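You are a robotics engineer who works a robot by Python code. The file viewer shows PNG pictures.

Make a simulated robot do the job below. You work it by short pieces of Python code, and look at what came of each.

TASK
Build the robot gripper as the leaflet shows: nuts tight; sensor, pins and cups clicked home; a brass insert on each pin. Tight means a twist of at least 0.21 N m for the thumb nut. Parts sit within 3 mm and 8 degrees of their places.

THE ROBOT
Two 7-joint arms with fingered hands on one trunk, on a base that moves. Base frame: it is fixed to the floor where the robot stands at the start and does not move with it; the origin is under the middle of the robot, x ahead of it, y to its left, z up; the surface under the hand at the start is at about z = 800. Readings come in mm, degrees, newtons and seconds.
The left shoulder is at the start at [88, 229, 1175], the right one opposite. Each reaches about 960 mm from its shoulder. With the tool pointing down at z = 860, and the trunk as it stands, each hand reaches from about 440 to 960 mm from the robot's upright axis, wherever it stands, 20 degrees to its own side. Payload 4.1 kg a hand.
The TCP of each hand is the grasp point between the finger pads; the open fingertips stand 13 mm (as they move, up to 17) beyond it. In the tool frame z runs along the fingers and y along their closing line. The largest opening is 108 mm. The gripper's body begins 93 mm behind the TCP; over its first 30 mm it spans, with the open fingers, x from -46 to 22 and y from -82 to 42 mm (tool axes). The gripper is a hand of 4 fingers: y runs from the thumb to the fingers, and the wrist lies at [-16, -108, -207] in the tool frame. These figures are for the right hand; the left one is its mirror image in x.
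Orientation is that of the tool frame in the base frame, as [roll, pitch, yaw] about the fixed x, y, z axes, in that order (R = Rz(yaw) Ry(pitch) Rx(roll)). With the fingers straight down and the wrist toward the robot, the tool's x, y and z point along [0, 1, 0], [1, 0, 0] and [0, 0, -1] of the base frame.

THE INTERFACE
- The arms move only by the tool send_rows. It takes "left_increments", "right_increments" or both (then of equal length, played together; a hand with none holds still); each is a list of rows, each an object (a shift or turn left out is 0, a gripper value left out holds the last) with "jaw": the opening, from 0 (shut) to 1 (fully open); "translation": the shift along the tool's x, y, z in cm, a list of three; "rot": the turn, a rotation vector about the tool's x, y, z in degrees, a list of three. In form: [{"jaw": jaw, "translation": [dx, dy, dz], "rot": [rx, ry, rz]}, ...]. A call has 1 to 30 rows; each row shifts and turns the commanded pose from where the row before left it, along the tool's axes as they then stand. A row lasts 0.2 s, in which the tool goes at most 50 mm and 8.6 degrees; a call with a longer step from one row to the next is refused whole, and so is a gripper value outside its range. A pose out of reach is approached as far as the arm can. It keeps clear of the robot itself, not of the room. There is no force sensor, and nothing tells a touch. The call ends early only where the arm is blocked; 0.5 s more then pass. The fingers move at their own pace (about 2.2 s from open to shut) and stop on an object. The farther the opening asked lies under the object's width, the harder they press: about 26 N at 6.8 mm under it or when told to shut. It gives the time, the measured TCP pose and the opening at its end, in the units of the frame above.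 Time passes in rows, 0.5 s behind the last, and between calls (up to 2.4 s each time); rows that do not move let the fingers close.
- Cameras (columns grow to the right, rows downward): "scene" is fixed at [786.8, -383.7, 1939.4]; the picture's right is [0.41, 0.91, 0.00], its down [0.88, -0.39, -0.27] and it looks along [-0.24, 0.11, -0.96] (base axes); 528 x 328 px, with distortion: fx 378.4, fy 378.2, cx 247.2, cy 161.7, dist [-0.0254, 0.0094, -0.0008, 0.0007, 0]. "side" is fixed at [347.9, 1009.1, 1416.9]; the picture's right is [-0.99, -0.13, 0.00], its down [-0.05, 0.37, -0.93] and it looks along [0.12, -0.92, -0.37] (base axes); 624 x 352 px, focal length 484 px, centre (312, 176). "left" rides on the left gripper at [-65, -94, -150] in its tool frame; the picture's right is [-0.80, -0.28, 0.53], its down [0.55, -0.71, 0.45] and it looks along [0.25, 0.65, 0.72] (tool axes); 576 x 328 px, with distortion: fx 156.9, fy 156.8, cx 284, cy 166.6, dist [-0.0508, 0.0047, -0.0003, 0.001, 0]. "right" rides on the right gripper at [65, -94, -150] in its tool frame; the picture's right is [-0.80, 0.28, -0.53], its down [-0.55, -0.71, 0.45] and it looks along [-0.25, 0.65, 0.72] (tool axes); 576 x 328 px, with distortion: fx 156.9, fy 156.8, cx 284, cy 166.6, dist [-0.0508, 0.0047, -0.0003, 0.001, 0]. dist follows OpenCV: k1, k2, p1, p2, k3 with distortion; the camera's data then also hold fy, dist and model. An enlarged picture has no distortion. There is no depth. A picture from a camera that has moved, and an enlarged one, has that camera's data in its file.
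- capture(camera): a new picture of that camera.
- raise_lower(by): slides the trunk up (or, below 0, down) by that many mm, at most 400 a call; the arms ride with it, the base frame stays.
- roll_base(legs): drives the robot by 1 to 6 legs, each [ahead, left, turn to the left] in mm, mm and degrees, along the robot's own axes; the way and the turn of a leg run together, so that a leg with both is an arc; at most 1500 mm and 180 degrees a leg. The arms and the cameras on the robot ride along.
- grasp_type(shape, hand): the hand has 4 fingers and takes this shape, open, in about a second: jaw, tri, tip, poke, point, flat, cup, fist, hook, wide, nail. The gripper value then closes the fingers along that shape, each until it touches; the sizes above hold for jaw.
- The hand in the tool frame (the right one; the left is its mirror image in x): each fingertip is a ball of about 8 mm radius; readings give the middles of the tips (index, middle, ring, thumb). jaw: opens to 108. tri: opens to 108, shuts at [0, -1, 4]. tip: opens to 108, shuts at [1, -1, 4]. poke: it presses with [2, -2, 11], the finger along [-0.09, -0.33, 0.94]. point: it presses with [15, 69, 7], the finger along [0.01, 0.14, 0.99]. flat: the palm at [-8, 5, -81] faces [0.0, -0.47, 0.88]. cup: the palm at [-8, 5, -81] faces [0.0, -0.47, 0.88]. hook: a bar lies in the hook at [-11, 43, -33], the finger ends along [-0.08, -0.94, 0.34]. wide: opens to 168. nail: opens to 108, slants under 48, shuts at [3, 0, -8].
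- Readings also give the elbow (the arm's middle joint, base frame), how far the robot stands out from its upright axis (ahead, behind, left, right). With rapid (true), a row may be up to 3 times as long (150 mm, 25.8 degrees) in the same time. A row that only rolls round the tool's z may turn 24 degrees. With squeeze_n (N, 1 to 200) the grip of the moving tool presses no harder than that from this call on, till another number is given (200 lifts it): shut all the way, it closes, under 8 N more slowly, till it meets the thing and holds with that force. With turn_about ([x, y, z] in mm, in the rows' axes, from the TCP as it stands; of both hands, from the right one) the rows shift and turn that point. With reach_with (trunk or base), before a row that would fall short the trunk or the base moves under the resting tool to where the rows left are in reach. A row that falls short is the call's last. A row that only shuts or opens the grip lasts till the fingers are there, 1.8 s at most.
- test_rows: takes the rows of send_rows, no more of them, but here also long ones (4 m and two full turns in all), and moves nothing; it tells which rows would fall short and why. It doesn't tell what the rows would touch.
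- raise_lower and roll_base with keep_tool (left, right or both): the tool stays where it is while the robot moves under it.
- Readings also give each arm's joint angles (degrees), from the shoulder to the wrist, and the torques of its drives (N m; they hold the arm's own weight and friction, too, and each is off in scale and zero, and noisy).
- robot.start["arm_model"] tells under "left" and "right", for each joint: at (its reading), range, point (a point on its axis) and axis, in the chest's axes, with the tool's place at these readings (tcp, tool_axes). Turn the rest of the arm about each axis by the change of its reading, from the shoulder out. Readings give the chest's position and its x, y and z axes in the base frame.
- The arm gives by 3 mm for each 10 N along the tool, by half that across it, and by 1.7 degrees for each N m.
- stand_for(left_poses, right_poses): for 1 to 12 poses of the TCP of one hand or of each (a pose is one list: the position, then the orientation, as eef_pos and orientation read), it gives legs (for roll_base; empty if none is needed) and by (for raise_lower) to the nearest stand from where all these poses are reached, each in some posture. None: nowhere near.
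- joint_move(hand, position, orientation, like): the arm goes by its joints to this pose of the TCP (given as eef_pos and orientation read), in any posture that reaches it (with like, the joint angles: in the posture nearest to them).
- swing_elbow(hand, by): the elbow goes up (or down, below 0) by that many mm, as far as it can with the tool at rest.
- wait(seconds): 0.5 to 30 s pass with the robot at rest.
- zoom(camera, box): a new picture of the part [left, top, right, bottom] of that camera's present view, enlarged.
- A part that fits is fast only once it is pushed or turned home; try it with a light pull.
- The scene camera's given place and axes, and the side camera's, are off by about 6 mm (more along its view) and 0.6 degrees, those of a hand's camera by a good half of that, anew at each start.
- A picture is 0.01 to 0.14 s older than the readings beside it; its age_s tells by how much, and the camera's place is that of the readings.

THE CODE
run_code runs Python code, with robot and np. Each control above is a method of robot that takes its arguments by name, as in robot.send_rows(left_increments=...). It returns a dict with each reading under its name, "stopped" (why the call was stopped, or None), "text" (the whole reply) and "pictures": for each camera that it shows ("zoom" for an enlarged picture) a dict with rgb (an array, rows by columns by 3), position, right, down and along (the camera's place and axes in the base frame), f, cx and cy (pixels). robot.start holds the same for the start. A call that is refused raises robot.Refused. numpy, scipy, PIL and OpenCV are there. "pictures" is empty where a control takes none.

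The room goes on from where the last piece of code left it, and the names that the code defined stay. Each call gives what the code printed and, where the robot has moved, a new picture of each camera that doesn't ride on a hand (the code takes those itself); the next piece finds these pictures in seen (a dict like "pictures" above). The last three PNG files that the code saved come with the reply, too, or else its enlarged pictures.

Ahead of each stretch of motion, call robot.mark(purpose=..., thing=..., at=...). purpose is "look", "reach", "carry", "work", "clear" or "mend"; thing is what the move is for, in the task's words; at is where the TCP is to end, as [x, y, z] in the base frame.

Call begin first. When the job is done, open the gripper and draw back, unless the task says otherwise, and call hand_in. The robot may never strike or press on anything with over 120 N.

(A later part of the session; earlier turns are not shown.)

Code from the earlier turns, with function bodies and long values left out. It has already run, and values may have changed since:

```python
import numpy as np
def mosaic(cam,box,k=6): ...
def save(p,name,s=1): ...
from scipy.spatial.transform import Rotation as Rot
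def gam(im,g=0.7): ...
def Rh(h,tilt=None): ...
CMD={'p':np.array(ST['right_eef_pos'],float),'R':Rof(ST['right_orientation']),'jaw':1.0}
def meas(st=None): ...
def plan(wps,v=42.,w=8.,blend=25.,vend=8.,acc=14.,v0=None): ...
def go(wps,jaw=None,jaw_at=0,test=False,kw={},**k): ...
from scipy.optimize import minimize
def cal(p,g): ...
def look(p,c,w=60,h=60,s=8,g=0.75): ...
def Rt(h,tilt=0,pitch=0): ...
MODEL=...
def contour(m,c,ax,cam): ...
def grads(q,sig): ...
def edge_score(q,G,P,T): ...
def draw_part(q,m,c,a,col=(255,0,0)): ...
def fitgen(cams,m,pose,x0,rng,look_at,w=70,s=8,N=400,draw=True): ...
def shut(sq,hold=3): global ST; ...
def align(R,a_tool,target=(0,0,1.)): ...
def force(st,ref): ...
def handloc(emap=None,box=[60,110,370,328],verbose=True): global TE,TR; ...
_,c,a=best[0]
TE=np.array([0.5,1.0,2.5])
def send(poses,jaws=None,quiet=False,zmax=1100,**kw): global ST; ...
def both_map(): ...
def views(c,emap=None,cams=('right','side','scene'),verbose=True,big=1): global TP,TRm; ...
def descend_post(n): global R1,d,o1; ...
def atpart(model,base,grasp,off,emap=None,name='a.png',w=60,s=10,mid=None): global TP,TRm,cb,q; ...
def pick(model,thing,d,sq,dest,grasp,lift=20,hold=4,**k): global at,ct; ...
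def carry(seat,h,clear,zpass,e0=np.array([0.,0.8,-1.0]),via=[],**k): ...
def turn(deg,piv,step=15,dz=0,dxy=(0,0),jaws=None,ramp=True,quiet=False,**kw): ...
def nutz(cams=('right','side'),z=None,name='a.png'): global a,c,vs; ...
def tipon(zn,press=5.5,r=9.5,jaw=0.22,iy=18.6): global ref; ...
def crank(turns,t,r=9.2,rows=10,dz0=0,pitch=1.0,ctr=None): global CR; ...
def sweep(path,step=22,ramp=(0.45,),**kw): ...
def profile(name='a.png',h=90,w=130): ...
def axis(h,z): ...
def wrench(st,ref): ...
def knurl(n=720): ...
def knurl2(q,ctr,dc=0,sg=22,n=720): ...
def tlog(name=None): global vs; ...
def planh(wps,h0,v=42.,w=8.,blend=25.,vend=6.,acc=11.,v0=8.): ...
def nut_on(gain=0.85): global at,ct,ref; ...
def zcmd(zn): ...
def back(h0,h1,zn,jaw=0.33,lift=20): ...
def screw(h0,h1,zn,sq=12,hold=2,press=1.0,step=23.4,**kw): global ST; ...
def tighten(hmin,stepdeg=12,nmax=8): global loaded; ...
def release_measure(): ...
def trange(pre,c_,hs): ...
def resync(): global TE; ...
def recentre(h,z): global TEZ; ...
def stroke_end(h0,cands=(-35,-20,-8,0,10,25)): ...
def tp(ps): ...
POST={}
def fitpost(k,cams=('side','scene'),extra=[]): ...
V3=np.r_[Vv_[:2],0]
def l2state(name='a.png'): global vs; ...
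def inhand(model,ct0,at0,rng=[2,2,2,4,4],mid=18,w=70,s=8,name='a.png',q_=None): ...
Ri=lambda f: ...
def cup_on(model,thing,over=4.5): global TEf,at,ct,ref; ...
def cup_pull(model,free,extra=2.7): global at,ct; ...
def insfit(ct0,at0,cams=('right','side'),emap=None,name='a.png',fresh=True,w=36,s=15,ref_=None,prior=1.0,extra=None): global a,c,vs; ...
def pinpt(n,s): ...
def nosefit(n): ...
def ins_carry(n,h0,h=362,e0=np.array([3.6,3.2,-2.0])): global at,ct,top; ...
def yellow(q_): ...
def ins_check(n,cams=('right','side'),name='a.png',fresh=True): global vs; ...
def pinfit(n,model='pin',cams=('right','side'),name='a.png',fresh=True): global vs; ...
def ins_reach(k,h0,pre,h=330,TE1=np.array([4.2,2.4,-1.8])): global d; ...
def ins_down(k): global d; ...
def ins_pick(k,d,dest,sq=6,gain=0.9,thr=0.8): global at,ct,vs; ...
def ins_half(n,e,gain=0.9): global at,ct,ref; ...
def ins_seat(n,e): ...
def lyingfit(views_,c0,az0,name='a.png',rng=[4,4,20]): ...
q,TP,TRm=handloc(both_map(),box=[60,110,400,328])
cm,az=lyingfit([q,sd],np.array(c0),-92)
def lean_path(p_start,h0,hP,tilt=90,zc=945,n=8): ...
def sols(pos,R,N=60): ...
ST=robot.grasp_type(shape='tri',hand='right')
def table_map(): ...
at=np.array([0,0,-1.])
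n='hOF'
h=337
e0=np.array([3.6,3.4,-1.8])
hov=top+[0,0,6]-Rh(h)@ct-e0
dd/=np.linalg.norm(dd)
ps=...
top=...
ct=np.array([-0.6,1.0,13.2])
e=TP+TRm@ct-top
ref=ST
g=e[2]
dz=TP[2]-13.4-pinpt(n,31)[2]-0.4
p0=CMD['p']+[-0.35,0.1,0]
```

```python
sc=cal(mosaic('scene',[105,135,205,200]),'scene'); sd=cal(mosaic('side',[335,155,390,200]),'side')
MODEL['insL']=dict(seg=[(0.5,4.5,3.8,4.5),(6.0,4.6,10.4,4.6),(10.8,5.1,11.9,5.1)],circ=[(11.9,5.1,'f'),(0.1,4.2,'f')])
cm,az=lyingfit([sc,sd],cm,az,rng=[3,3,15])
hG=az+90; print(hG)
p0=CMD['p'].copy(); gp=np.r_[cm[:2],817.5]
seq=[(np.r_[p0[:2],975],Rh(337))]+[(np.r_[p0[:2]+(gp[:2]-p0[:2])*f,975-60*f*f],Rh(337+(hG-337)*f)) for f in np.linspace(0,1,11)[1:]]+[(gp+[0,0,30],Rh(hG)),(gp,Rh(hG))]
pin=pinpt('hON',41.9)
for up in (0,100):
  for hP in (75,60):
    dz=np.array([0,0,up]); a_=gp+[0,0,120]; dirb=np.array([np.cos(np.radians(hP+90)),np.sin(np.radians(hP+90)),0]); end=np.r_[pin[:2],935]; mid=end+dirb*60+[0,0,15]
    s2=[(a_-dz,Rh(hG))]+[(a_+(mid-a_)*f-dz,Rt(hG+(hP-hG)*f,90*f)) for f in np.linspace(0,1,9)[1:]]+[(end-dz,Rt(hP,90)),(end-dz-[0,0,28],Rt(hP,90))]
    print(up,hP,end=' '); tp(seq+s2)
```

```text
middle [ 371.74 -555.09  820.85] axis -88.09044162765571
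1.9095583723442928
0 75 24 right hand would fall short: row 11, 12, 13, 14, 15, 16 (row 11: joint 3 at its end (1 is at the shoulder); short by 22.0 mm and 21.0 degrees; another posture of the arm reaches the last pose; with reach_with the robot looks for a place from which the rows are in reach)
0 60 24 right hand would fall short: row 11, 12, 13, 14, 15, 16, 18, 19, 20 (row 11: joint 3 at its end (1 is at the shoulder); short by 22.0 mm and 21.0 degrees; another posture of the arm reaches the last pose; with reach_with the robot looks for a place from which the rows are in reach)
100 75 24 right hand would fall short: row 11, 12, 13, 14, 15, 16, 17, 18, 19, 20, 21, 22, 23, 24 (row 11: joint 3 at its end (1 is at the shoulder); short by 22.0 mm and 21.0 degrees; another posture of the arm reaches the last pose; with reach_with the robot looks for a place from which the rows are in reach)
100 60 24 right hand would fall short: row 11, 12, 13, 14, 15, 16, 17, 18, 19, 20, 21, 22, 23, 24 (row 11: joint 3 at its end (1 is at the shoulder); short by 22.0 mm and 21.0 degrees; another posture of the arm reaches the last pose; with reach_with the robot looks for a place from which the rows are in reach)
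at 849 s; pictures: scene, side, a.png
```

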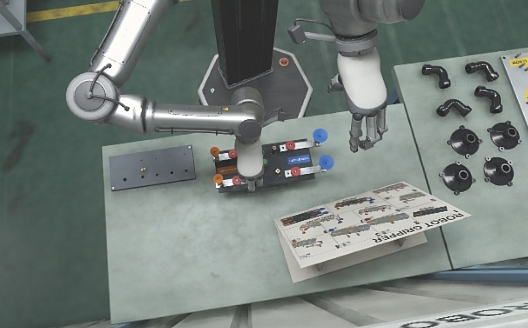

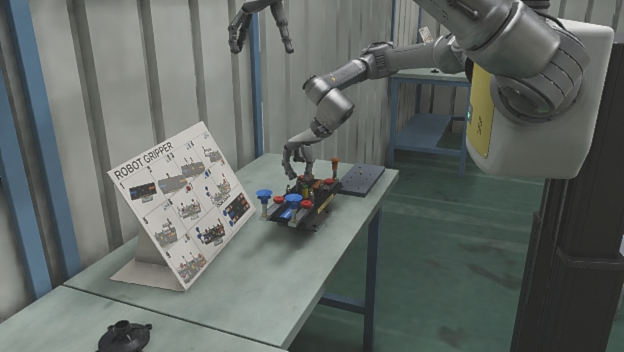

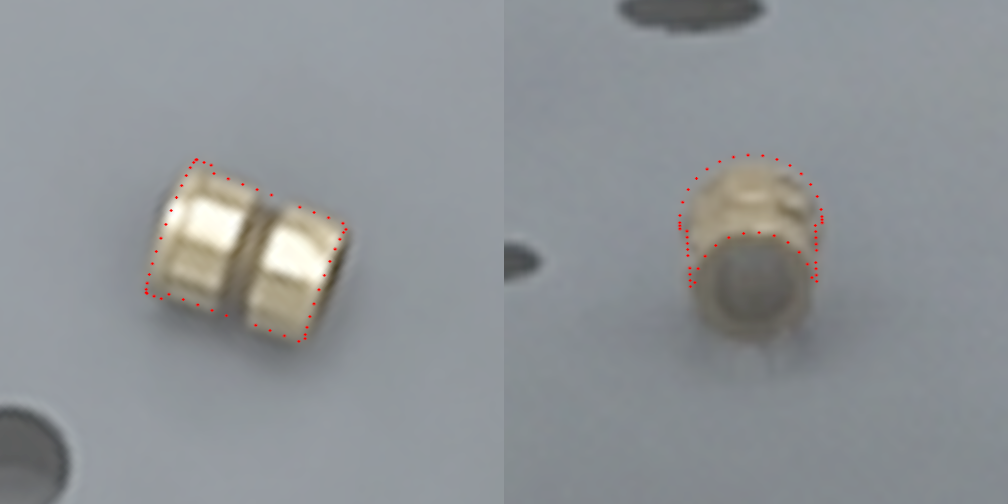

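```python
def s2f(up,hP,zl=120,back_=60,n=8):
    dz=np.array([0,0,up]); a_=gp+[0,0,zl]; dirb=np.array([np.cos(np.radians(hP+90)),np.sin(np.radians(hP+90)),0]); end=np.r_[pin[:2],935]; mid=end+dirb*back_+[0,0,15]
    return [(a_-dz,Rh(hG))]+[(a_+(mid-a_)*f-dz,Rt(hG+(hP-hG)*f,90*f)) for f in np.linspace(0,1,n+1)[1:]]+[(end-dz,Rt(hP,90)),(end-dz-[0,0,28],Rt(hP,90))]
for via,hv in (((520,-430,972),20),((500,-460,960),10),((480,-470,950),40),((540,-450,960),0)):
    via=np.array(via,float); a0=np.r_[p0[:2],975]
    seq=[(a0,Rh(337))]+[(a0+(via-a0)*f,Rh(337+(hv-337)*f)) for f in np.linspace(0,1,12)[1:]]+[(via+(gp+[0,0,60]-via)*f,Rh(hv+(hG-hv)*f)) for f in (.33,.66,1)]+[(gp,Rh(hG))]
    print(via,hv,end=' '); ok=tp(seq)
    if ok:
        for up in (0,100): print('   up',up,end=' '); tp(seq+s2f(up,75))
```

```text
[ 520. -430.  972.] 20 16 right hand would fall short: row 15 (row 15: joint 7 at its end (1 is at the shoulder); short by 20.0 mm and 2.0 degrees; another posture of the arm reaches the last pose; with reach_with the robot looks for a place from which the rows are in reach)
[ 500. -460.  960.] 10 16 right hand would fall short: row 12, 13, 14, 15 (row 12: joint 3, 7 at its end (1 is at the shoulder); short by 1.0 mm and 4.0 degrees; another posture of the arm reaches the last pose; with reach_with the robot looks for a place from which the rows are in reach)
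[ 480. -470.  950.] 40 16 every row is in reach
   up 0 27 right hand would fall short: row 21 (row 21: joint 4 at its end (1 is at the shoulder); short by 26.0 mm and 9.0 degrees; another posture of the arm reaches the last pose; with reach_with the robot looks for a place from which the rows are in reach)
   up 100 27 every row is in reach
[ 540. -450.  960.] 0 16 right hand would fall short: row 15 (row 15: joint 7 at its end (1 is at the shoulder); short by 6.0 mm and 0.0 degrees; another posture of the arm reaches the last pose; with reach_with the robot looks for a place from which the rows are in reach)
at 849 s; pictures: scene, side
```

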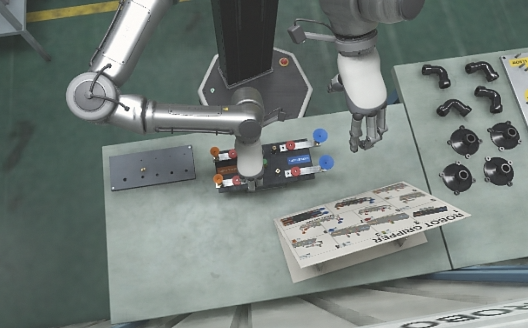

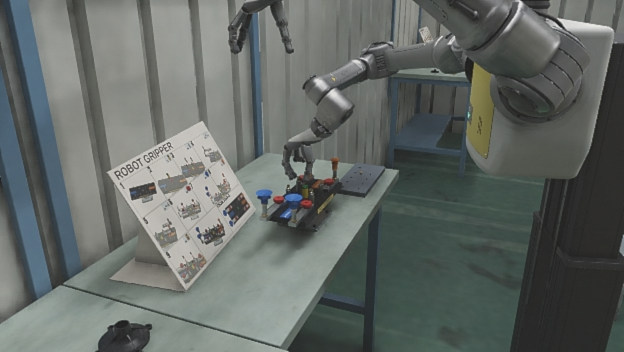

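```python
NAIL=np.array([1.5,-0.9,-3.5])   # where the lying insert's axis will be in the tool
axv=np.array([np.cos(np.radians(az)),np.sin(np.radians(az)),0]); gpt=cm+axv*0.8
TE1=np.array([4.3,2.9,-1.2]); hov=gpt+[0,0,24]-Rh(hG)@NAIL-TE1
a0=np.r_[p0[:2],975]; ps1=plan([(a0,Rh(337))],v=22,v0=8,acc=8,vend=9); save_=dict(CMD); found=None
CMD['p']=a0; CMD['R']=Rh(337); cands=[]
for via,hv in (((480,-470,950),40),((480,-470,955),50),((470,-480,950),60),((490,-460,955),30),((460,-490,950),70),((500,-440,965),45)):
    cands.append((via,hv,planh([(np.array(via,float),hv),(hov+[0,0,35],hG),(hov,hG)],337,v=40,w=20,blend=[30,22],v0=10,acc=10,vend=6)))
CMD.update(save_)
for via,hv,ps in cands:
    print(via,hv,end=' ')
    if tp([(a0,Rh(337))]+ps+[(hov-[0,0,25],Rh(hG))]): found=ps; break
if found:
    robot.mark(purpose="mend",thing="brass insert",at=[float(v) for v in gpt-Rh(hG)@NAIL])
    send(ps1,quiet=True); ST=robot.grasp_type(shape='nail',hand='right')
    send(found,[0.2]+[None]*(len(found)-1),rapid=True,squeeze_n=200); print(ST['right_joint angles'],ST['right_fingertips'])
    q,TP,TRm=handloc(both_map()); cm2,az2=lyingfit([q],cm,az,rng=[1.5,1.5,5])
```

```text
(480, -470, 950) 40 25 every row is in reach
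 t 857.4 pos [ 371.1 -559.3  840.6] h 2.1 err [ 2.68  0.95 -1.95] rerr [-0.3  -0.01  0.19] w 21.2 stopped None
[-35.6, 91.6, -20.5, 111.6, -7.2, -11.8, 90.3] [[2.1, 17.6, -6.5], [-10.1, -3.7, -51.1], [-27.2, -7.3, -59.6], [-0.3, -18.9, -9.2]]
  loc [ 0.43 -0.84 -0.45 -0.09 -0.01  0.08] n 128 / 128 med 0.07
  true [ 372.8  -558.4   840.13] true-cmd [ 4.38  1.85 -2.42] [-0.18 -0.12  0.22]
  middle [ 371.75 -555.07  820.85] axis -91.0284625020602
at 857 s; pictures: scene, side, a.png
```

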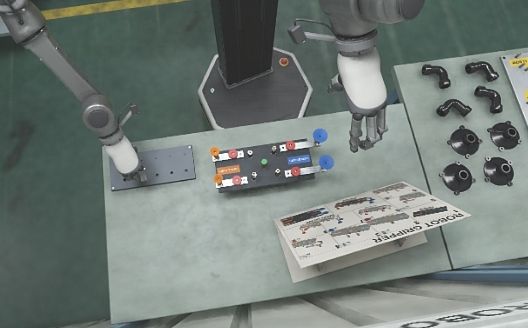

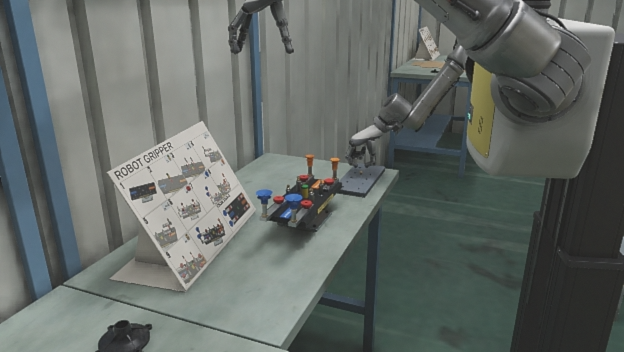

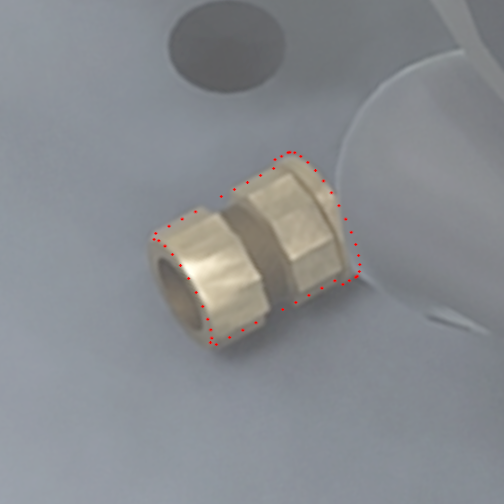

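```python
NAIL=np.array([1.3,-0.7,-3.5]); gpt=cm2+axv*0.8
d=gpt-(TP+TRm@NAIL); print(d); ref=ST; p0=CMD['p'].copy()
go([(p0+[d[0],d[1],-7],None),(p0+d+[0,0,0.0],None)],v=7,v0=4,acc=3,vend=2,blend=4)
vs=views(gpt,both_map(),('right','side')); print('insert in tool',TRm.T@(gpt-TP),force(ST,ref),ST['right_fingertips'])
save(np.hstack([gam(look(v,gpt+[0,0,3],60,50,10)['rgb'],.7) for v in vs]),'a.png')
```

```text
[ -0.27   1.25 -22.77]
 t 858.7 pos [ 372.3 -556.5  818.6] h 2.1 err [ 4.15  2.51 -1.18] rerr [-0.3  -0.01  0.19] w 21.2 stopped None
  loc [ 0.9  -0.01  0.13 -0.02 -0.03  0.  ] n 117 / 117 med 0.05
  true [ 373.27 -556.19  818.43] true-cmd [ 5.12  2.81 -1.34] [-0.19 -0.02  0.28]
insert in tool [ 0.38 -1.48 -2.42] [ 0.23 -0.2   0.26] [[2.1, 17.6, -6.5], [-10.1, -3.7, -51.1], [-27.2, -7.3, -59.6], [-0.3, -18.9, -9.2]]
at 859 s; pictures: scene, side, a.png
```

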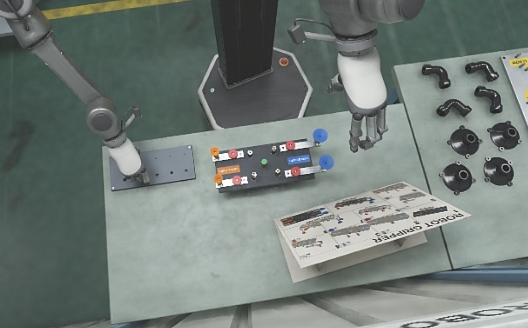

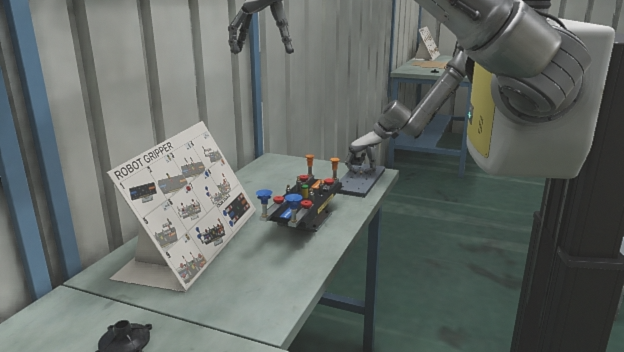

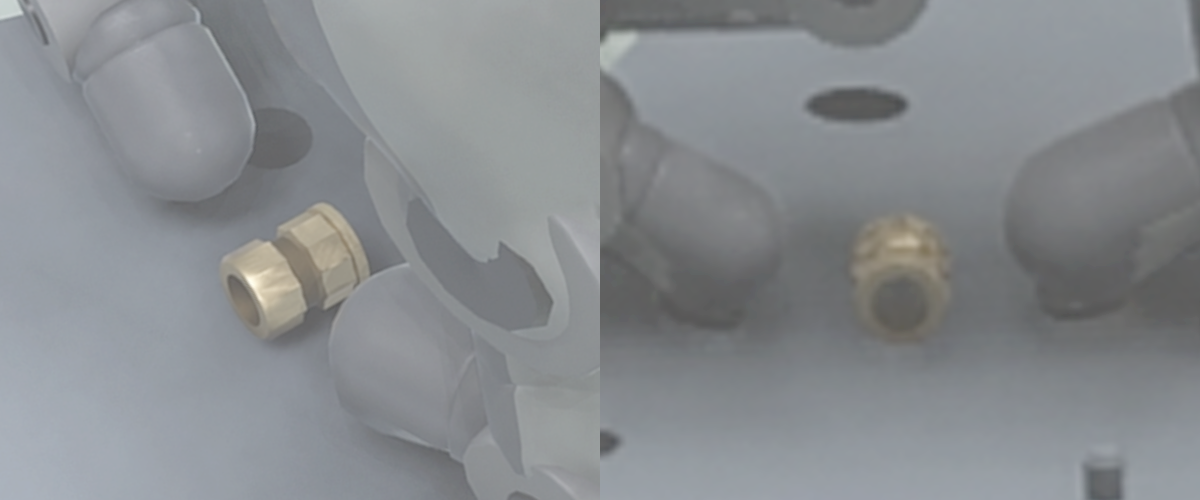

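```python
p0=CMD['p'].copy()
send([(p0+[-0.5,-0.5,-1.1],CMD['R']),(p0+[-0.7,-0.7,-2.2],CMD['R'])],quiet=True)
shut(5,4)
vs=views(gpt,both_map(),('right','side')); print('insert was at, in tool',TRm.T@(gpt-TP),force(ST,ref),ST['right_fingertips'])
save(np.hstack([gam(look(v,gpt+[0,0,3],60,50,10)['rgb'],.7) for v in vs]),'a.png')
```

```text
shut t 861.3 pos [ 372.  -555.8  817.1] h 2.1 err [ 4.55  3.91 -0.48] rerr [-0.3  -0.01  0.19] w 5.4 stopped None
  tips [[3.1, 10.2, -8.0], [-8.1, -4.1, -59.0], [-27.4, -6.4, -68.1], [1.9, -9.7, -8.6]]
  loc [ 0.77  0.89 -0.17  0.02  0.01  0.01] n 120 / 122 med 0.07
  true [ 373.26 -556.56  816.92] true-cmd [ 5.81  3.15 -0.66] [-0.16  0.05  0.23]
insert was at, in tool [ 0.74 -1.46 -3.93] [-0.79  0.07 -0.51] [[3.1, 10.2, -8.0], [-8.1, -4.1, -59.0], [-27.4, -6.4, -68.1], [1.9, -9.7, -8.6]]
at 861 s; pictures: scene, side, a.png
```

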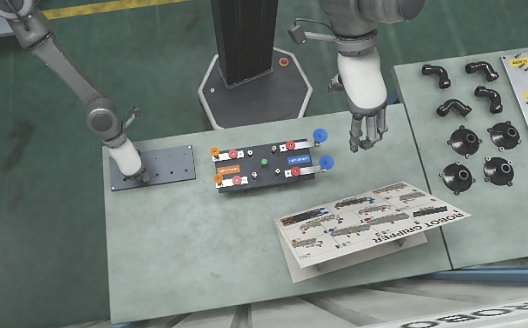

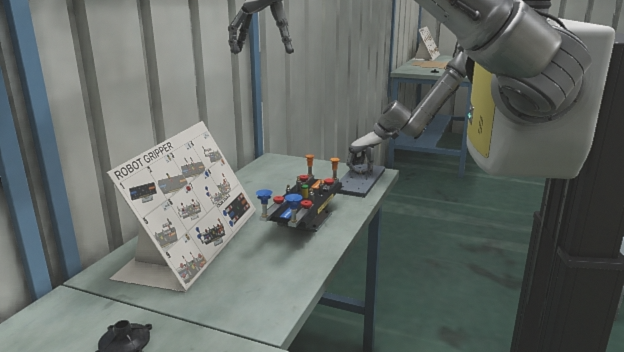

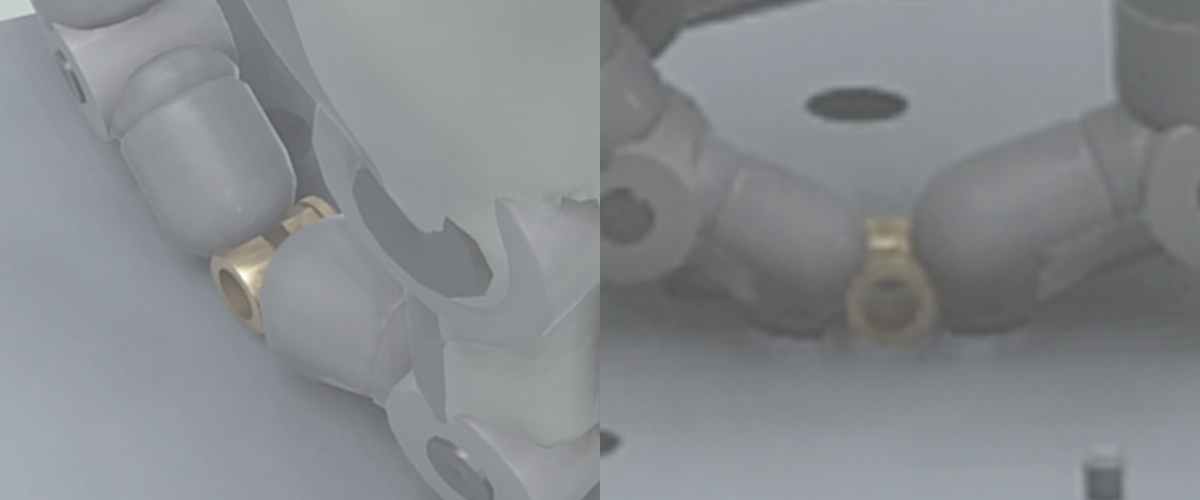

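```python
robot.mark(purpose="carry",thing="brass insert",at=[float(v) for v in pinpt('hON',37)])
p0=CMD['p'].copy()
send([(p0+[0,0,z],CMD['R']) for z in (5,12,20)],quiet=True); print(ST['right_fingertips'],ST['right_width'])
vs=views(meas()[0],both_map(),('right','side'))
save(np.hstack([gam(look(v,TP+[0,0,3],50,44,12)['rgb'],.7) for v in vs]),'a.png')
```

```text
[[3.4, 8.9, -8.6], [-8.9, -3.3, -61.9], [-27.7, -5.6, -69.1], [2.4, -9.7, -10.3]] 6.1
  loc [ 0.07 -0.5   0.29 -0.12  0.04  0.01] n 98 / 104 med 0.08
  true [ 372.31 -556.8   835.16] true-cmd [ 4.86  2.91 -2.42] [-0.18 -0.13  0.28]
at 862 s; pictures: scene, side, a.png
```

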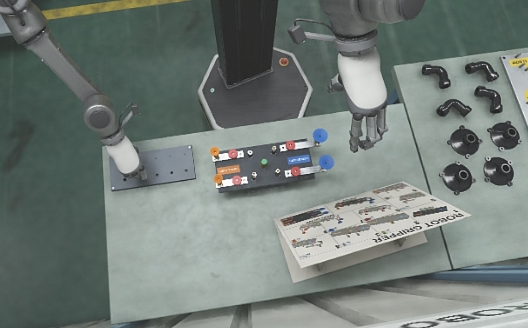

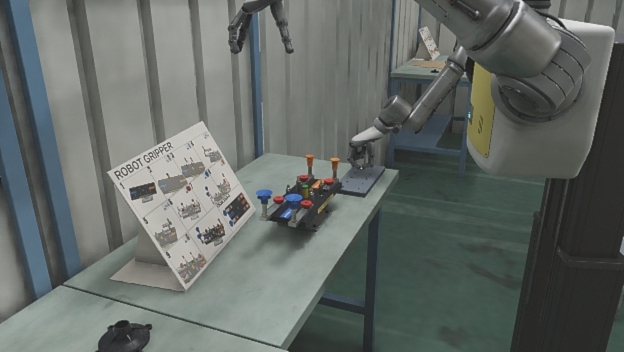

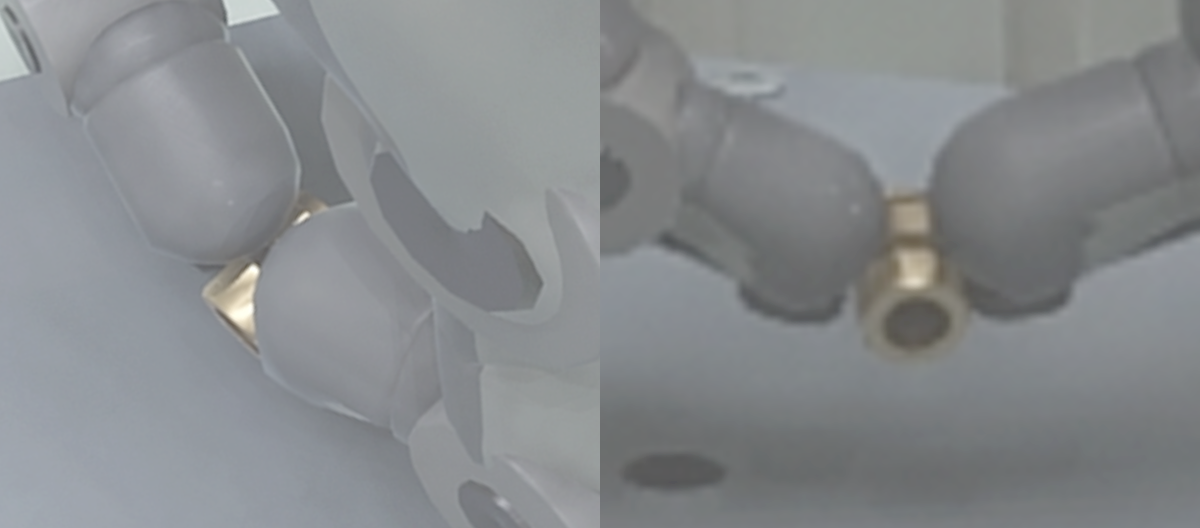

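```python
MODEL['insN']=dict(seg=[(0.9,4.5,3.8,4.5)],circ=[(0,4.1),(0,2.95),(0,2.95),(0.7,4.5)])
def nailfit(b0,dip0,yaw0=0,cams=('right','side'),rng=[2,1.5,2,12,6],name='a.png',fresh=True,model='insN',emap=None,w=30):
    """b0: the middle of the insert's bottom face in the tool; the axis runs to -x, rising by dip"""
    global vs,c,a
    if fresh: vs=views(meas()[0],emap or both_map(),cams)
    def ax_(x):
        dp,yw=np.radians(dip0+x[3]),np.radians(yaw0+x[4]); return np.array([-np.cos(dp)*np.cos(yw),np.sin(yw),-np.sin(dp)*np.cos(yw)])
    x,c,a,qs=fitgen(vs,MODEL[model],lambda x:(TP+TRm@(b0+x[:3]),TRm@ax_(x)),np.zeros(5),rng,TP+TRm@(b0+ax_(np.zeros(5))*4),w=w,s=16,N=400,draw=False)
    for q_ in qs: q_['rgb']=gam(q_['rgb'],.75); draw_part(q_,MODEL[model],c,a); draw_part(q_,dict(seg=[],circ=[(11.9,5.1)]),c,a)
    save(np.hstack([q_['rgb'] for q_ in qs]),name); print('  bottom in tool',b0+x[:3],'dip',dip0+x[3],'yaw',yaw0+x[4]); return b0+x[:3],dip0+x[3],yaw0+x[4],ax_(x)
b0,dip,yw,at=nailfit(np.array([8.,-1,-1.5]),16)
print(ST['t'],vs[1].get('age_s'))
```

```text
loc [ 0.06 -0.53  0.28 -0.11  0.04  0.02] n 98 / 104 med 0.07
  true [ 372.3  -556.79  835.17] true-cmd [ 4.85  2.91 -2.41] [-0.19 -0.12  0.27]
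  bottom in tool [ 6.79 -1.04 -0.32] dip 23.807927736132086 yaw 3.8549449666188567
862.3 None
at 862 s; pictures: a.png
```

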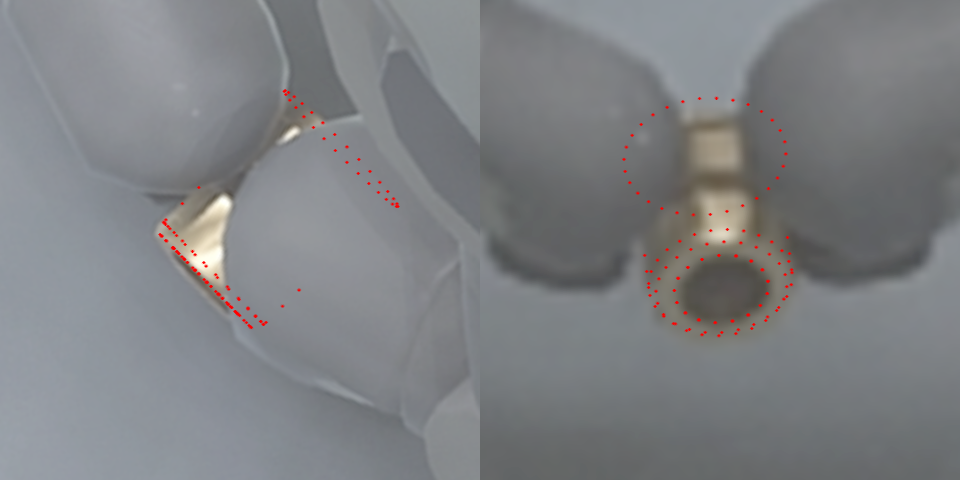

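```python
dip=20.; ct=np.array([6.9,-1.0,-0.5]); at=np.array([-np.cos(np.radians(dip)),np.sin(np.radians(3)),-np.sin(np.radians(dip))]); at/=np.linalg.norm(at)
ST=robot.raise_lower(by=100); print(ST['right_eef_pos'],ST['chest position'],ST['right_fingertips'],ST['stopped']); CMD['p']=CMD['p']+[0,0,100]
RP=align(Rt(75,70),at); print((RP@at).round(3),RP.round(2))
top=pinpt('hON',41.9); e0=np.array([3.5,3.0,-2.0]); hovP=top+[0,0,9]-RP@ct-e0
dirb=-V3; mid=hovP+dirb*55+[0,0,32]; p0=CMD['p'].copy()
Ri=lambda f:Rot.from_rotvec(Rot.from_matrix(RP@CMD['R'].T).as_rotvec()*f).as_matrix()@CMD['R']
ps=plan([(np.r_[385,-400,972],Ri(0.5)),(mid,RP),(hovP+[0,0,14],RP),(hovP,RP)],v=30,w=6,v0=6,acc=6,vend=4,blend=[60,25,8])
ok=tp(ps+[(hovP-[0,0,20],RP)])
cupc=POST['S2']+[0,0,28]
for p_,R_ in ps[::2]:
    pts=np.array([[0,0,2],[-46,42,-33],[-46,-8,-33],[10,45,-8],[10,-45,-12],[-10,45,-8],[-10,-45,-12],[22,-82,-93],[22,-55,-55],[25,58,-45],[65,-94,-150]])@R_.T+p_+e0
    dist=np.hypot(np.maximum(np.linalg.norm(pts[:,:2]-cupc[:2],axis=1)-13,0),np.maximum(pts[:,2]-943,0))
    print(p_.round(),'cup clearance %.0f'%dist.min(),'lowest %.0f'%pts[:,2].min())
```

```text
[372.5, -557.8, 934.6] [2.3, -3.4, 1367.5] [[2.6, 10.0, -7.9], [-8.9, -3.3, -61.9], [-26.6, -5.1, -70.1], [2.4, -10.2, -9.4]] None
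[ 0. -0.  1.] [[-0.32  0.26  0.91]
 [ 0.14  0.96 -0.23]
 [-0.94  0.05 -0.34]]
24 every row is in reach
[ 368. -556.  938.] cup clearance 180 lowest 934
[ 370. -537.  943.] cup clearance 157 lowest 939
[ 374. -502.  950.] cup clearance 119 lowest 946
[ 378. -464.  958.] cup clearance 86 lowest 954
[ 382. -425.  966.] cup clearance 58 lowest 960
[ 389. -386.  970.] cup clearance 40 lowest 961
[ 397. -346.  969.] cup clearance 39 lowest 958
[ 407. -305.  966.] cup clearance 40 lowest 955
[ 416. -265.  964.] cup clearance 55 lowest 953
[ 442. -237.  955.] cup clearance 55 lowest 939
[ 475. -245.  943.] cup clearance 41 lowest 926
[ 477. -246.  930.] cup clearance 40 lowest 913
at 864 s; pictures: scene, side
```

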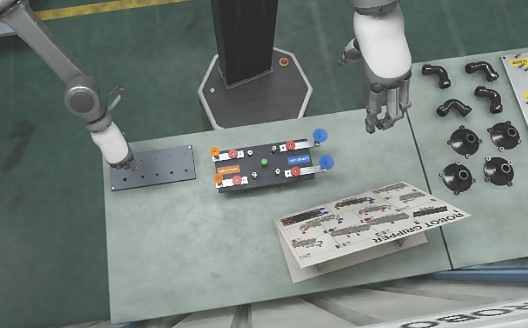

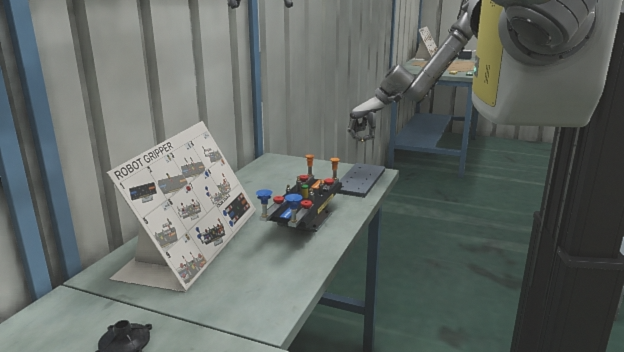

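```python
b0,dip1,yw1,at1=nailfit(ct,20,3,rng=[1.2,1,1.2,7,5],name='b.png')
assert np.linalg.norm(b0-ct)<2 and ST['right_width']>2
send(ps); print(ST['right_joint angles'],ST['right_elbow'],ST['right_fingertips'])
vs=views(top+[0,0,8],None,('right','side','scene'))
save(np.hstack([gam(look(v,top+[0,0,8],50,60,9)['rgb'],.7) for v in vs]),'a.png')
```

```text
loc [ 0.23  0.22  0.04 -0.02 -0.   -0.02] n 151 / 153 med 0.05
  true [ 372.39 -557.17  935.3 ] true-cmd [ 4.94  2.53 -2.28] [-0.23  0.02  0.17]
  bottom in tool [ 7.07 -0.81  0.24] dip 23.386056835823496 yaw 3.1310088430227423
 t 869.2 pos [ 478.9 -242.4  928.2] h 75.2 err [ 2.24  3.62 -1.32] rerr [0.17 0.13 0.25] w 2.2 stopped None
[-6.5, 53.2, -45.9, 108.9, -83.6, -22.4, 47.0] [53.3, -530.0, 1119.5] [[3.4, 9.3, -7.9], [-8.9, -3.3, -61.9], [-26.6, -5.1, -70.1], [2.0, -9.0, -9.6]]
  loc [ 0.97 -1.02 -0.17  0.01  0.01 -0.11] n 582 / 875 med 0.78
  true [ 478.93 -242.43  927.76] true-cmd [ 2.27  3.59 -1.76] [0.11 0.1  0.19]
at 869 s; pictures: scene, side, b.png, a.png
```

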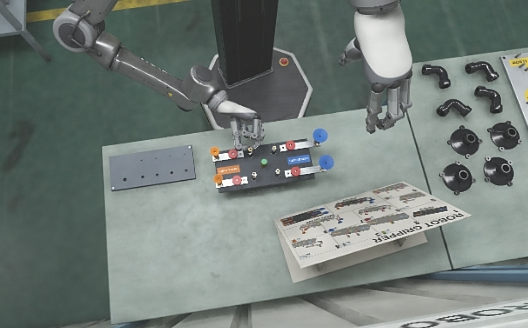

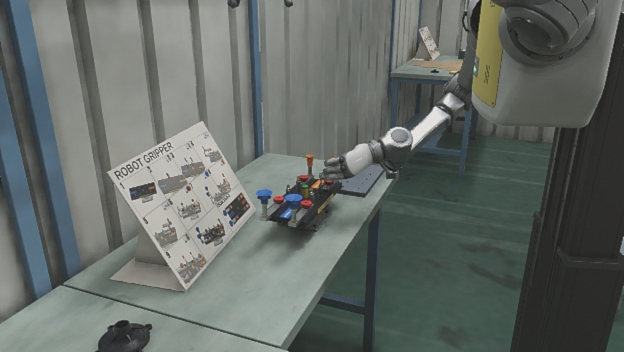

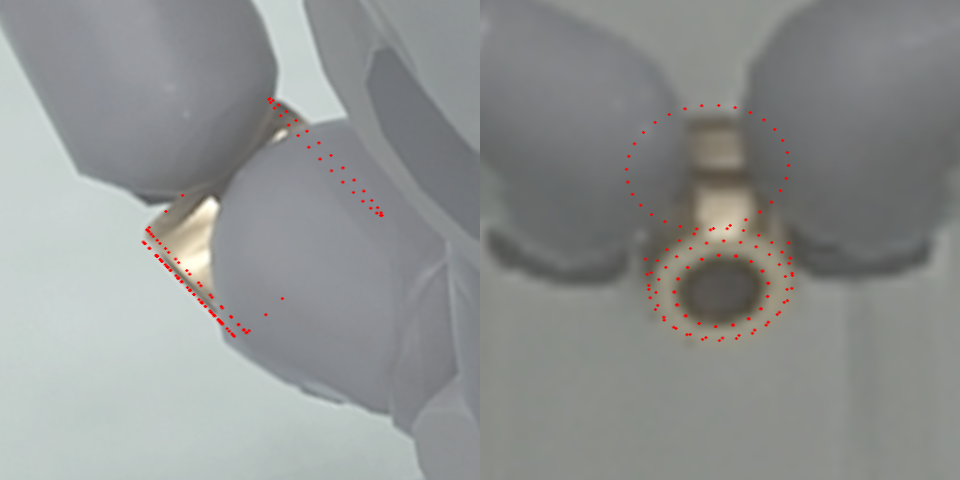

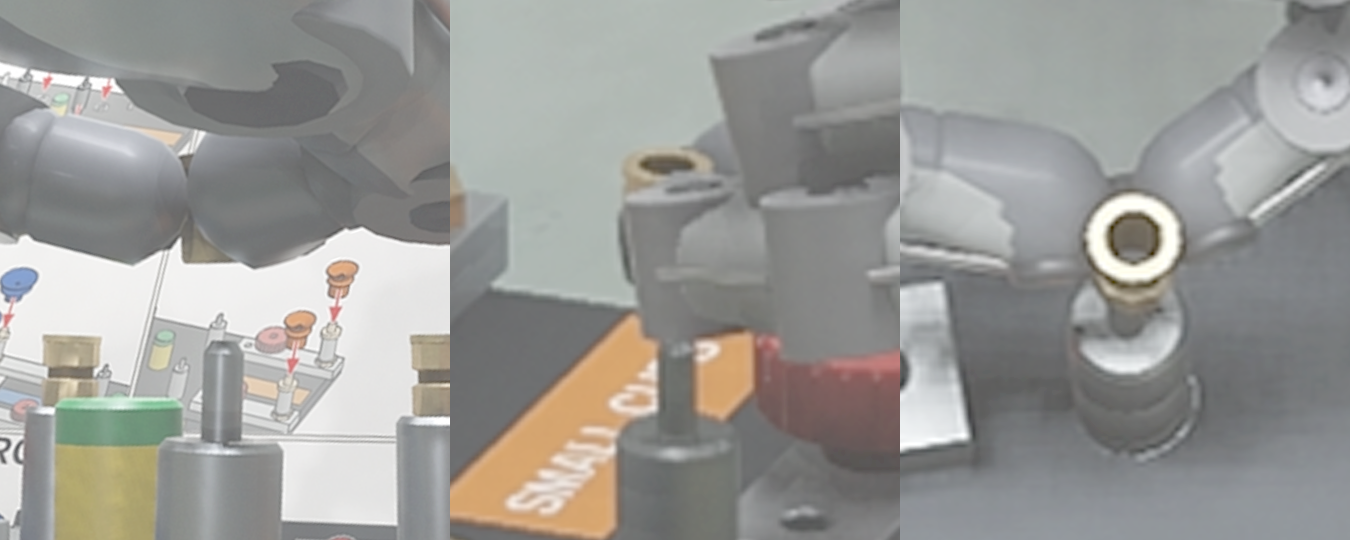

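```python
def upfit(c0,a0,fresh=True,name='a.png',rng=[1.5,1.5,1.5,5,5]):
    global vs,c,a
    if fresh: vs=views(c0+[0,0,5],None,('right','side','scene'),verbose=False)
    ctr=c0+[0,0,4]; qs=[look(v,ctr,30,34,14) for v in vs]
    ms=[dict(seg=[(0.9,4.5,3.8,4.5)],circ=[(0,4.1,'f')]),dict(seg=[],circ=[(11.9,5.1),(11.9,3.0)]),dict(seg=[],circ=[(11.9,5.1),(11.9,3.05),(0.4,4.4,'f')])]
    def pose(x):
        a_=a0+np.r_[np.radians(x[3:5]),0]; a_/=np.linalg.norm(a_); return c0+x[:3]-(a_-a0)*10,a_
    def f(x,G): 
        c_,a_=pose(x*rng); return -sum(edge_score(q_,g_,*contour(m,c_,a_,q_['position'])) for q_,g_,m in zip(qs,G,ms))+12*np.sum(x[3:]**2)
    G1=[grads(q_,4) for q_ in qs]; G2=[grads(q_,2) for q_ in qs]; X=np.random.RandomState(0).uniform(-1,1,(400,5)); v=np.array([f(x,G1) for x in X]); best=None
    for x in X[np.argsort(v)[:6]]:
        for G in (G1,G2): r=minimize(f,x,args=(G,),method='Nelder-Mead',options=dict(initial_simplex=np.vstack([x,x+np.eye(5)*.15]),xatol=.01,fatol=.05,maxfev=250)); x=r.x
        if best is None or r.fun<best.fun: best=r
    c,a=pose(best.x*rng)
    for q_ in qs: q_['rgb']=gam(q_['rgb'],.75); draw_part(q_,dict(seg=[(0.9,4.5,10.4,4.6)],circ=[(0,4.1,'f'),(11.9,5.1),(11.9,3.0)]),c,a)
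    save(np.hstack([q_['rgb'] for q_ in qs]),name); print('  bottom',c-top,'tilt',np.degrees(a[:2]),'in tool',TRm.T@(c-TP),TRm.T@a)
top=nosefit('hON'); upfit(TP+TRm@ct,np.array([0,0,1.]),fresh=False)
```

```text
nose shift [-0.17  0.03]
  bottom [1.56 0.6  8.8 ] tilt [-2.48  0.11] in tool [ 6.48 -0.31  2.04] [-0.92  0.04 -0.38]
at 869 s; pictures: b.png, a.png
```

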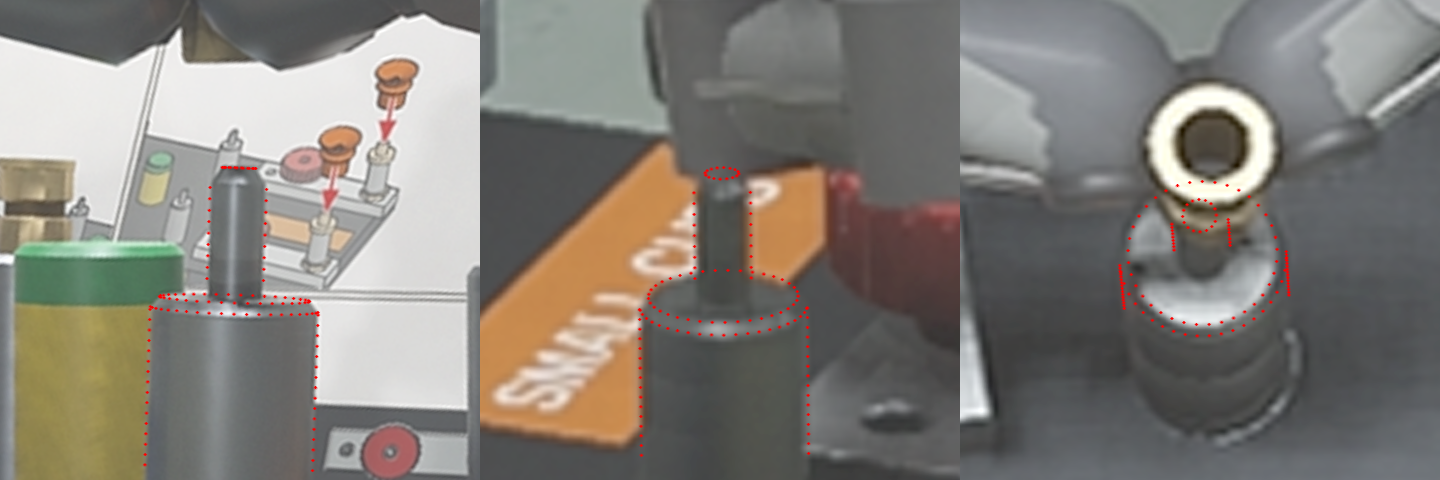

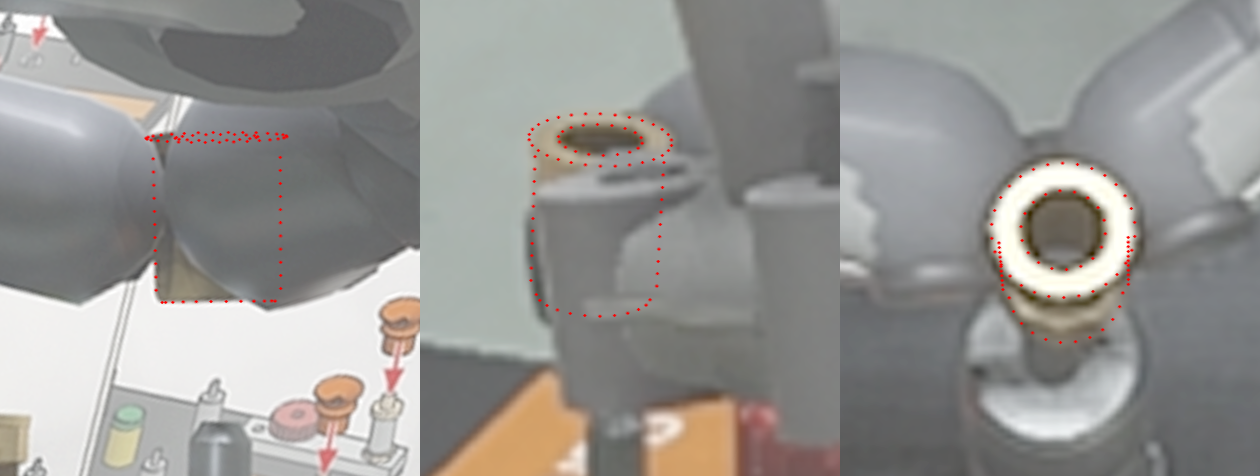

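```python
e=c-top; e[0]-=0.25; ctU=TRm.T@(c-TP); p0=CMD['p']-np.r_[e[:2]*0.95,0]; ref=ST
send([(p0-[0,0,z],CMD['R']) for z in (2.5,5.5,7.3)],quiet=True)
vs=views(top+[0,0,5],None,('right','side','scene'))
upfit(TP+TRm@ctU,np.array([0,0,1.]),fresh=False); print(ST['right_fingertips'],ST['right_width'])
```

```text
loc [ 0.09 -2.32 -0.95 -0.01 -0.02  0.05] n 581 / 867 med 0.77
  true [ 477.41 -242.5   920.72] true-cmd [ 1.99  4.09 -1.51] [0.04 0.07 0.22]
  bottom [-0.07  0.58  1.74] tilt [-1.99 -0.03] in tool [ 6.54 -0.28  1.93] [-0.93  0.04 -0.37]
[[3.4, 9.3, -7.9], [-8.9, -3.3, -61.9], [-26.6, -5.1, -70.1], [2.0, -9.0, -9.6]] 2.2
at 870 s; pictures: scene, side, a.png
```

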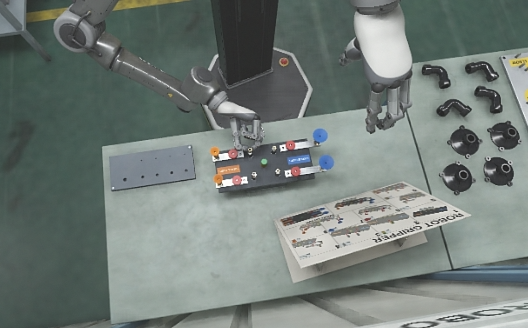

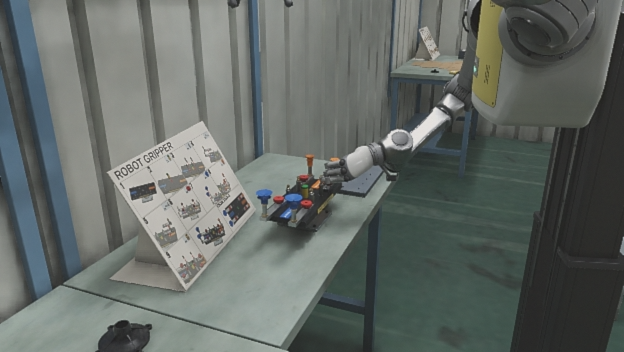

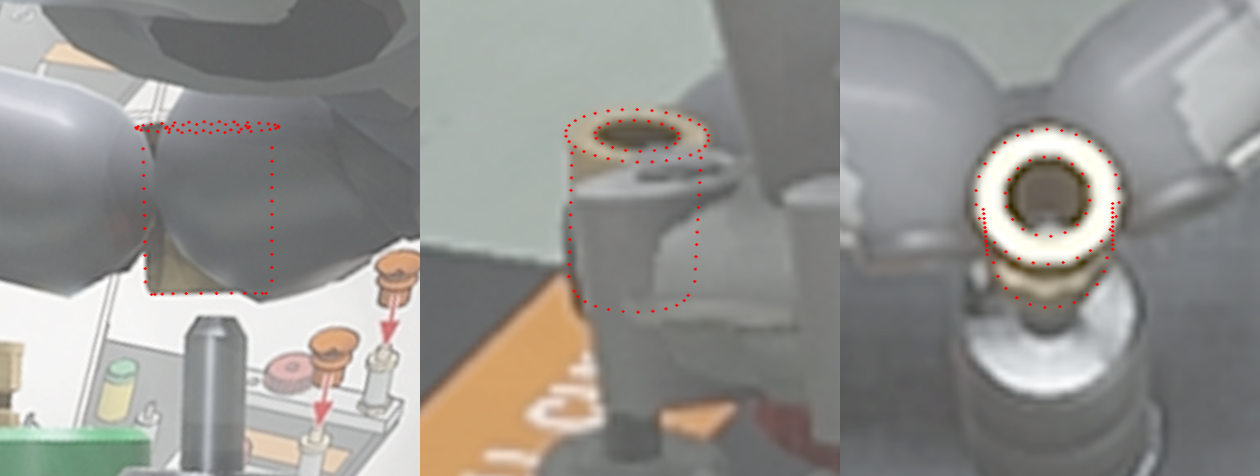

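```python
ctU=TRm.T@(c-TP); p0=CMD['p']+[0.15,-0.35,0]
send([(p0-[0,0,z],CMD['R']) for z in (1.8,3.8,6,8.2,9.9)],quiet=True)
vs=views(top+[0,0,0],None,('right','side','scene'))
upfit(TP+TRm@ctU,np.array([0,0,1.]),fresh=False); print(ST['right_fingertips'],ST['right_width'],force(ST,ref))
save(gam(look(vs[0],top,130,70,8)['rgb'],.75),'b.png')
```

```text
loc [-0.01 -0.14 -1.25  0.09  0.02  0.  ] n 561 / 823 med 0.71
  true [ 477.31 -243.04  910.6 ] true-cmd [ 1.74  3.9  -1.73] [ 0.07 -0.01  0.22]
  bottom [-0.18  0.07 -8.41] tilt [-1.45 -0.27] in tool [ 6.58 -0.27  1.92] [-0.93  0.04 -0.36]
[[3.4, 9.3, -7.9], [-8.9, -3.3, -61.9], [-26.6, -5.1, -70.1], [2.0, -9.0, -9.6]] 2.2 [ 1.22 -0.1  -0.67]
at 872 s; pictures: scene, side, a.png, b.png
```

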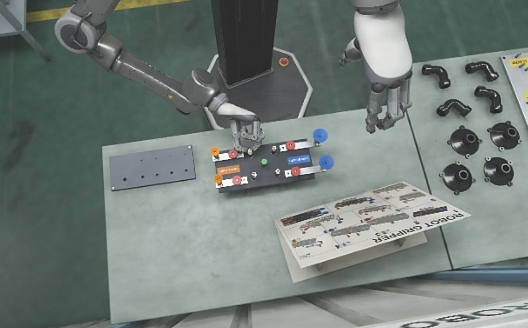

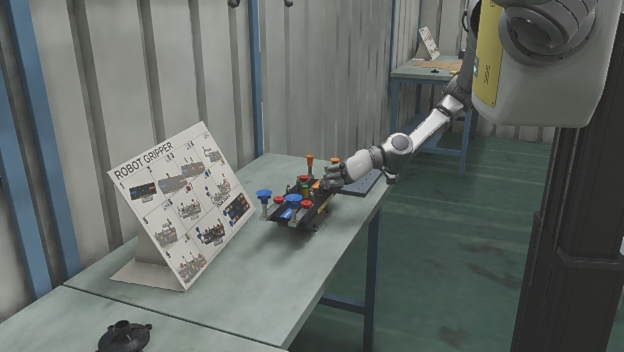

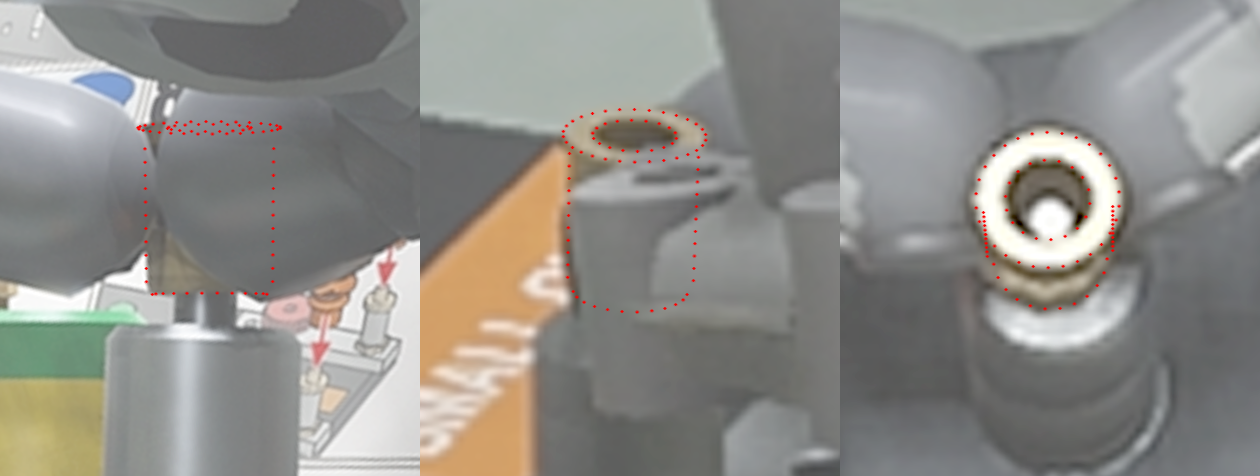

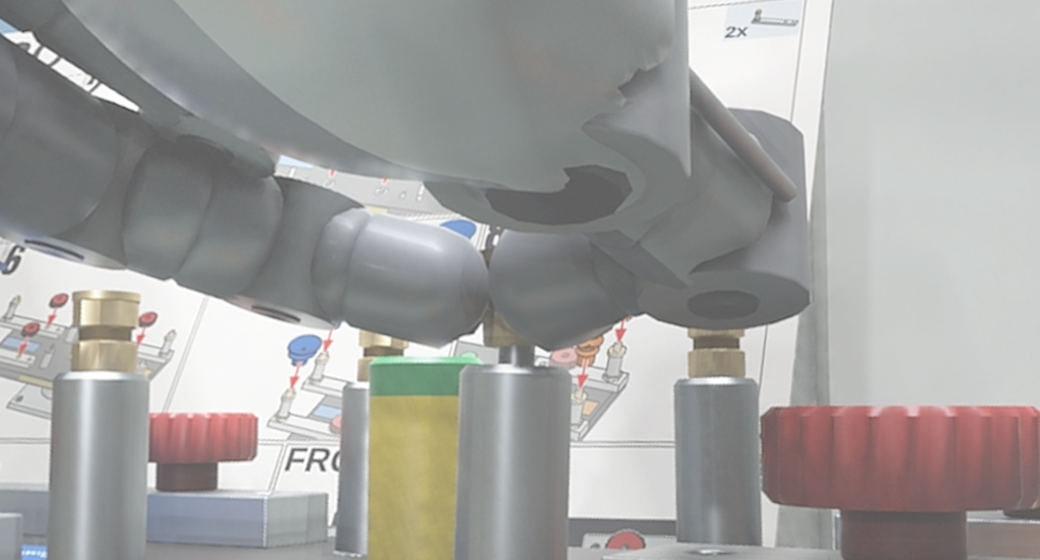

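```python
p0=CMD['p'].copy(); R0=CMD['R']
send([(p0-[0,0,z],R0) for z in (1.1,2.1,2.1,2.1,2.1)],[None,None,0.19,None,None],quiet=True)
im=ins_check('hON',cams=('right','side','scene')); print(ST['right_fingertips'],ST['right_width'])
```

```text
hON insert off the shoulder middle [ 0.14 -0.34  0.11]
[[1.2, 18.5, -7.3], [-9.0, -5.6, -51.1], [-27.3, -6.8, -60.3], [0.4, -17.2, -9.7]] 19.7
at 874 s; pictures: scene, side, a.png
```

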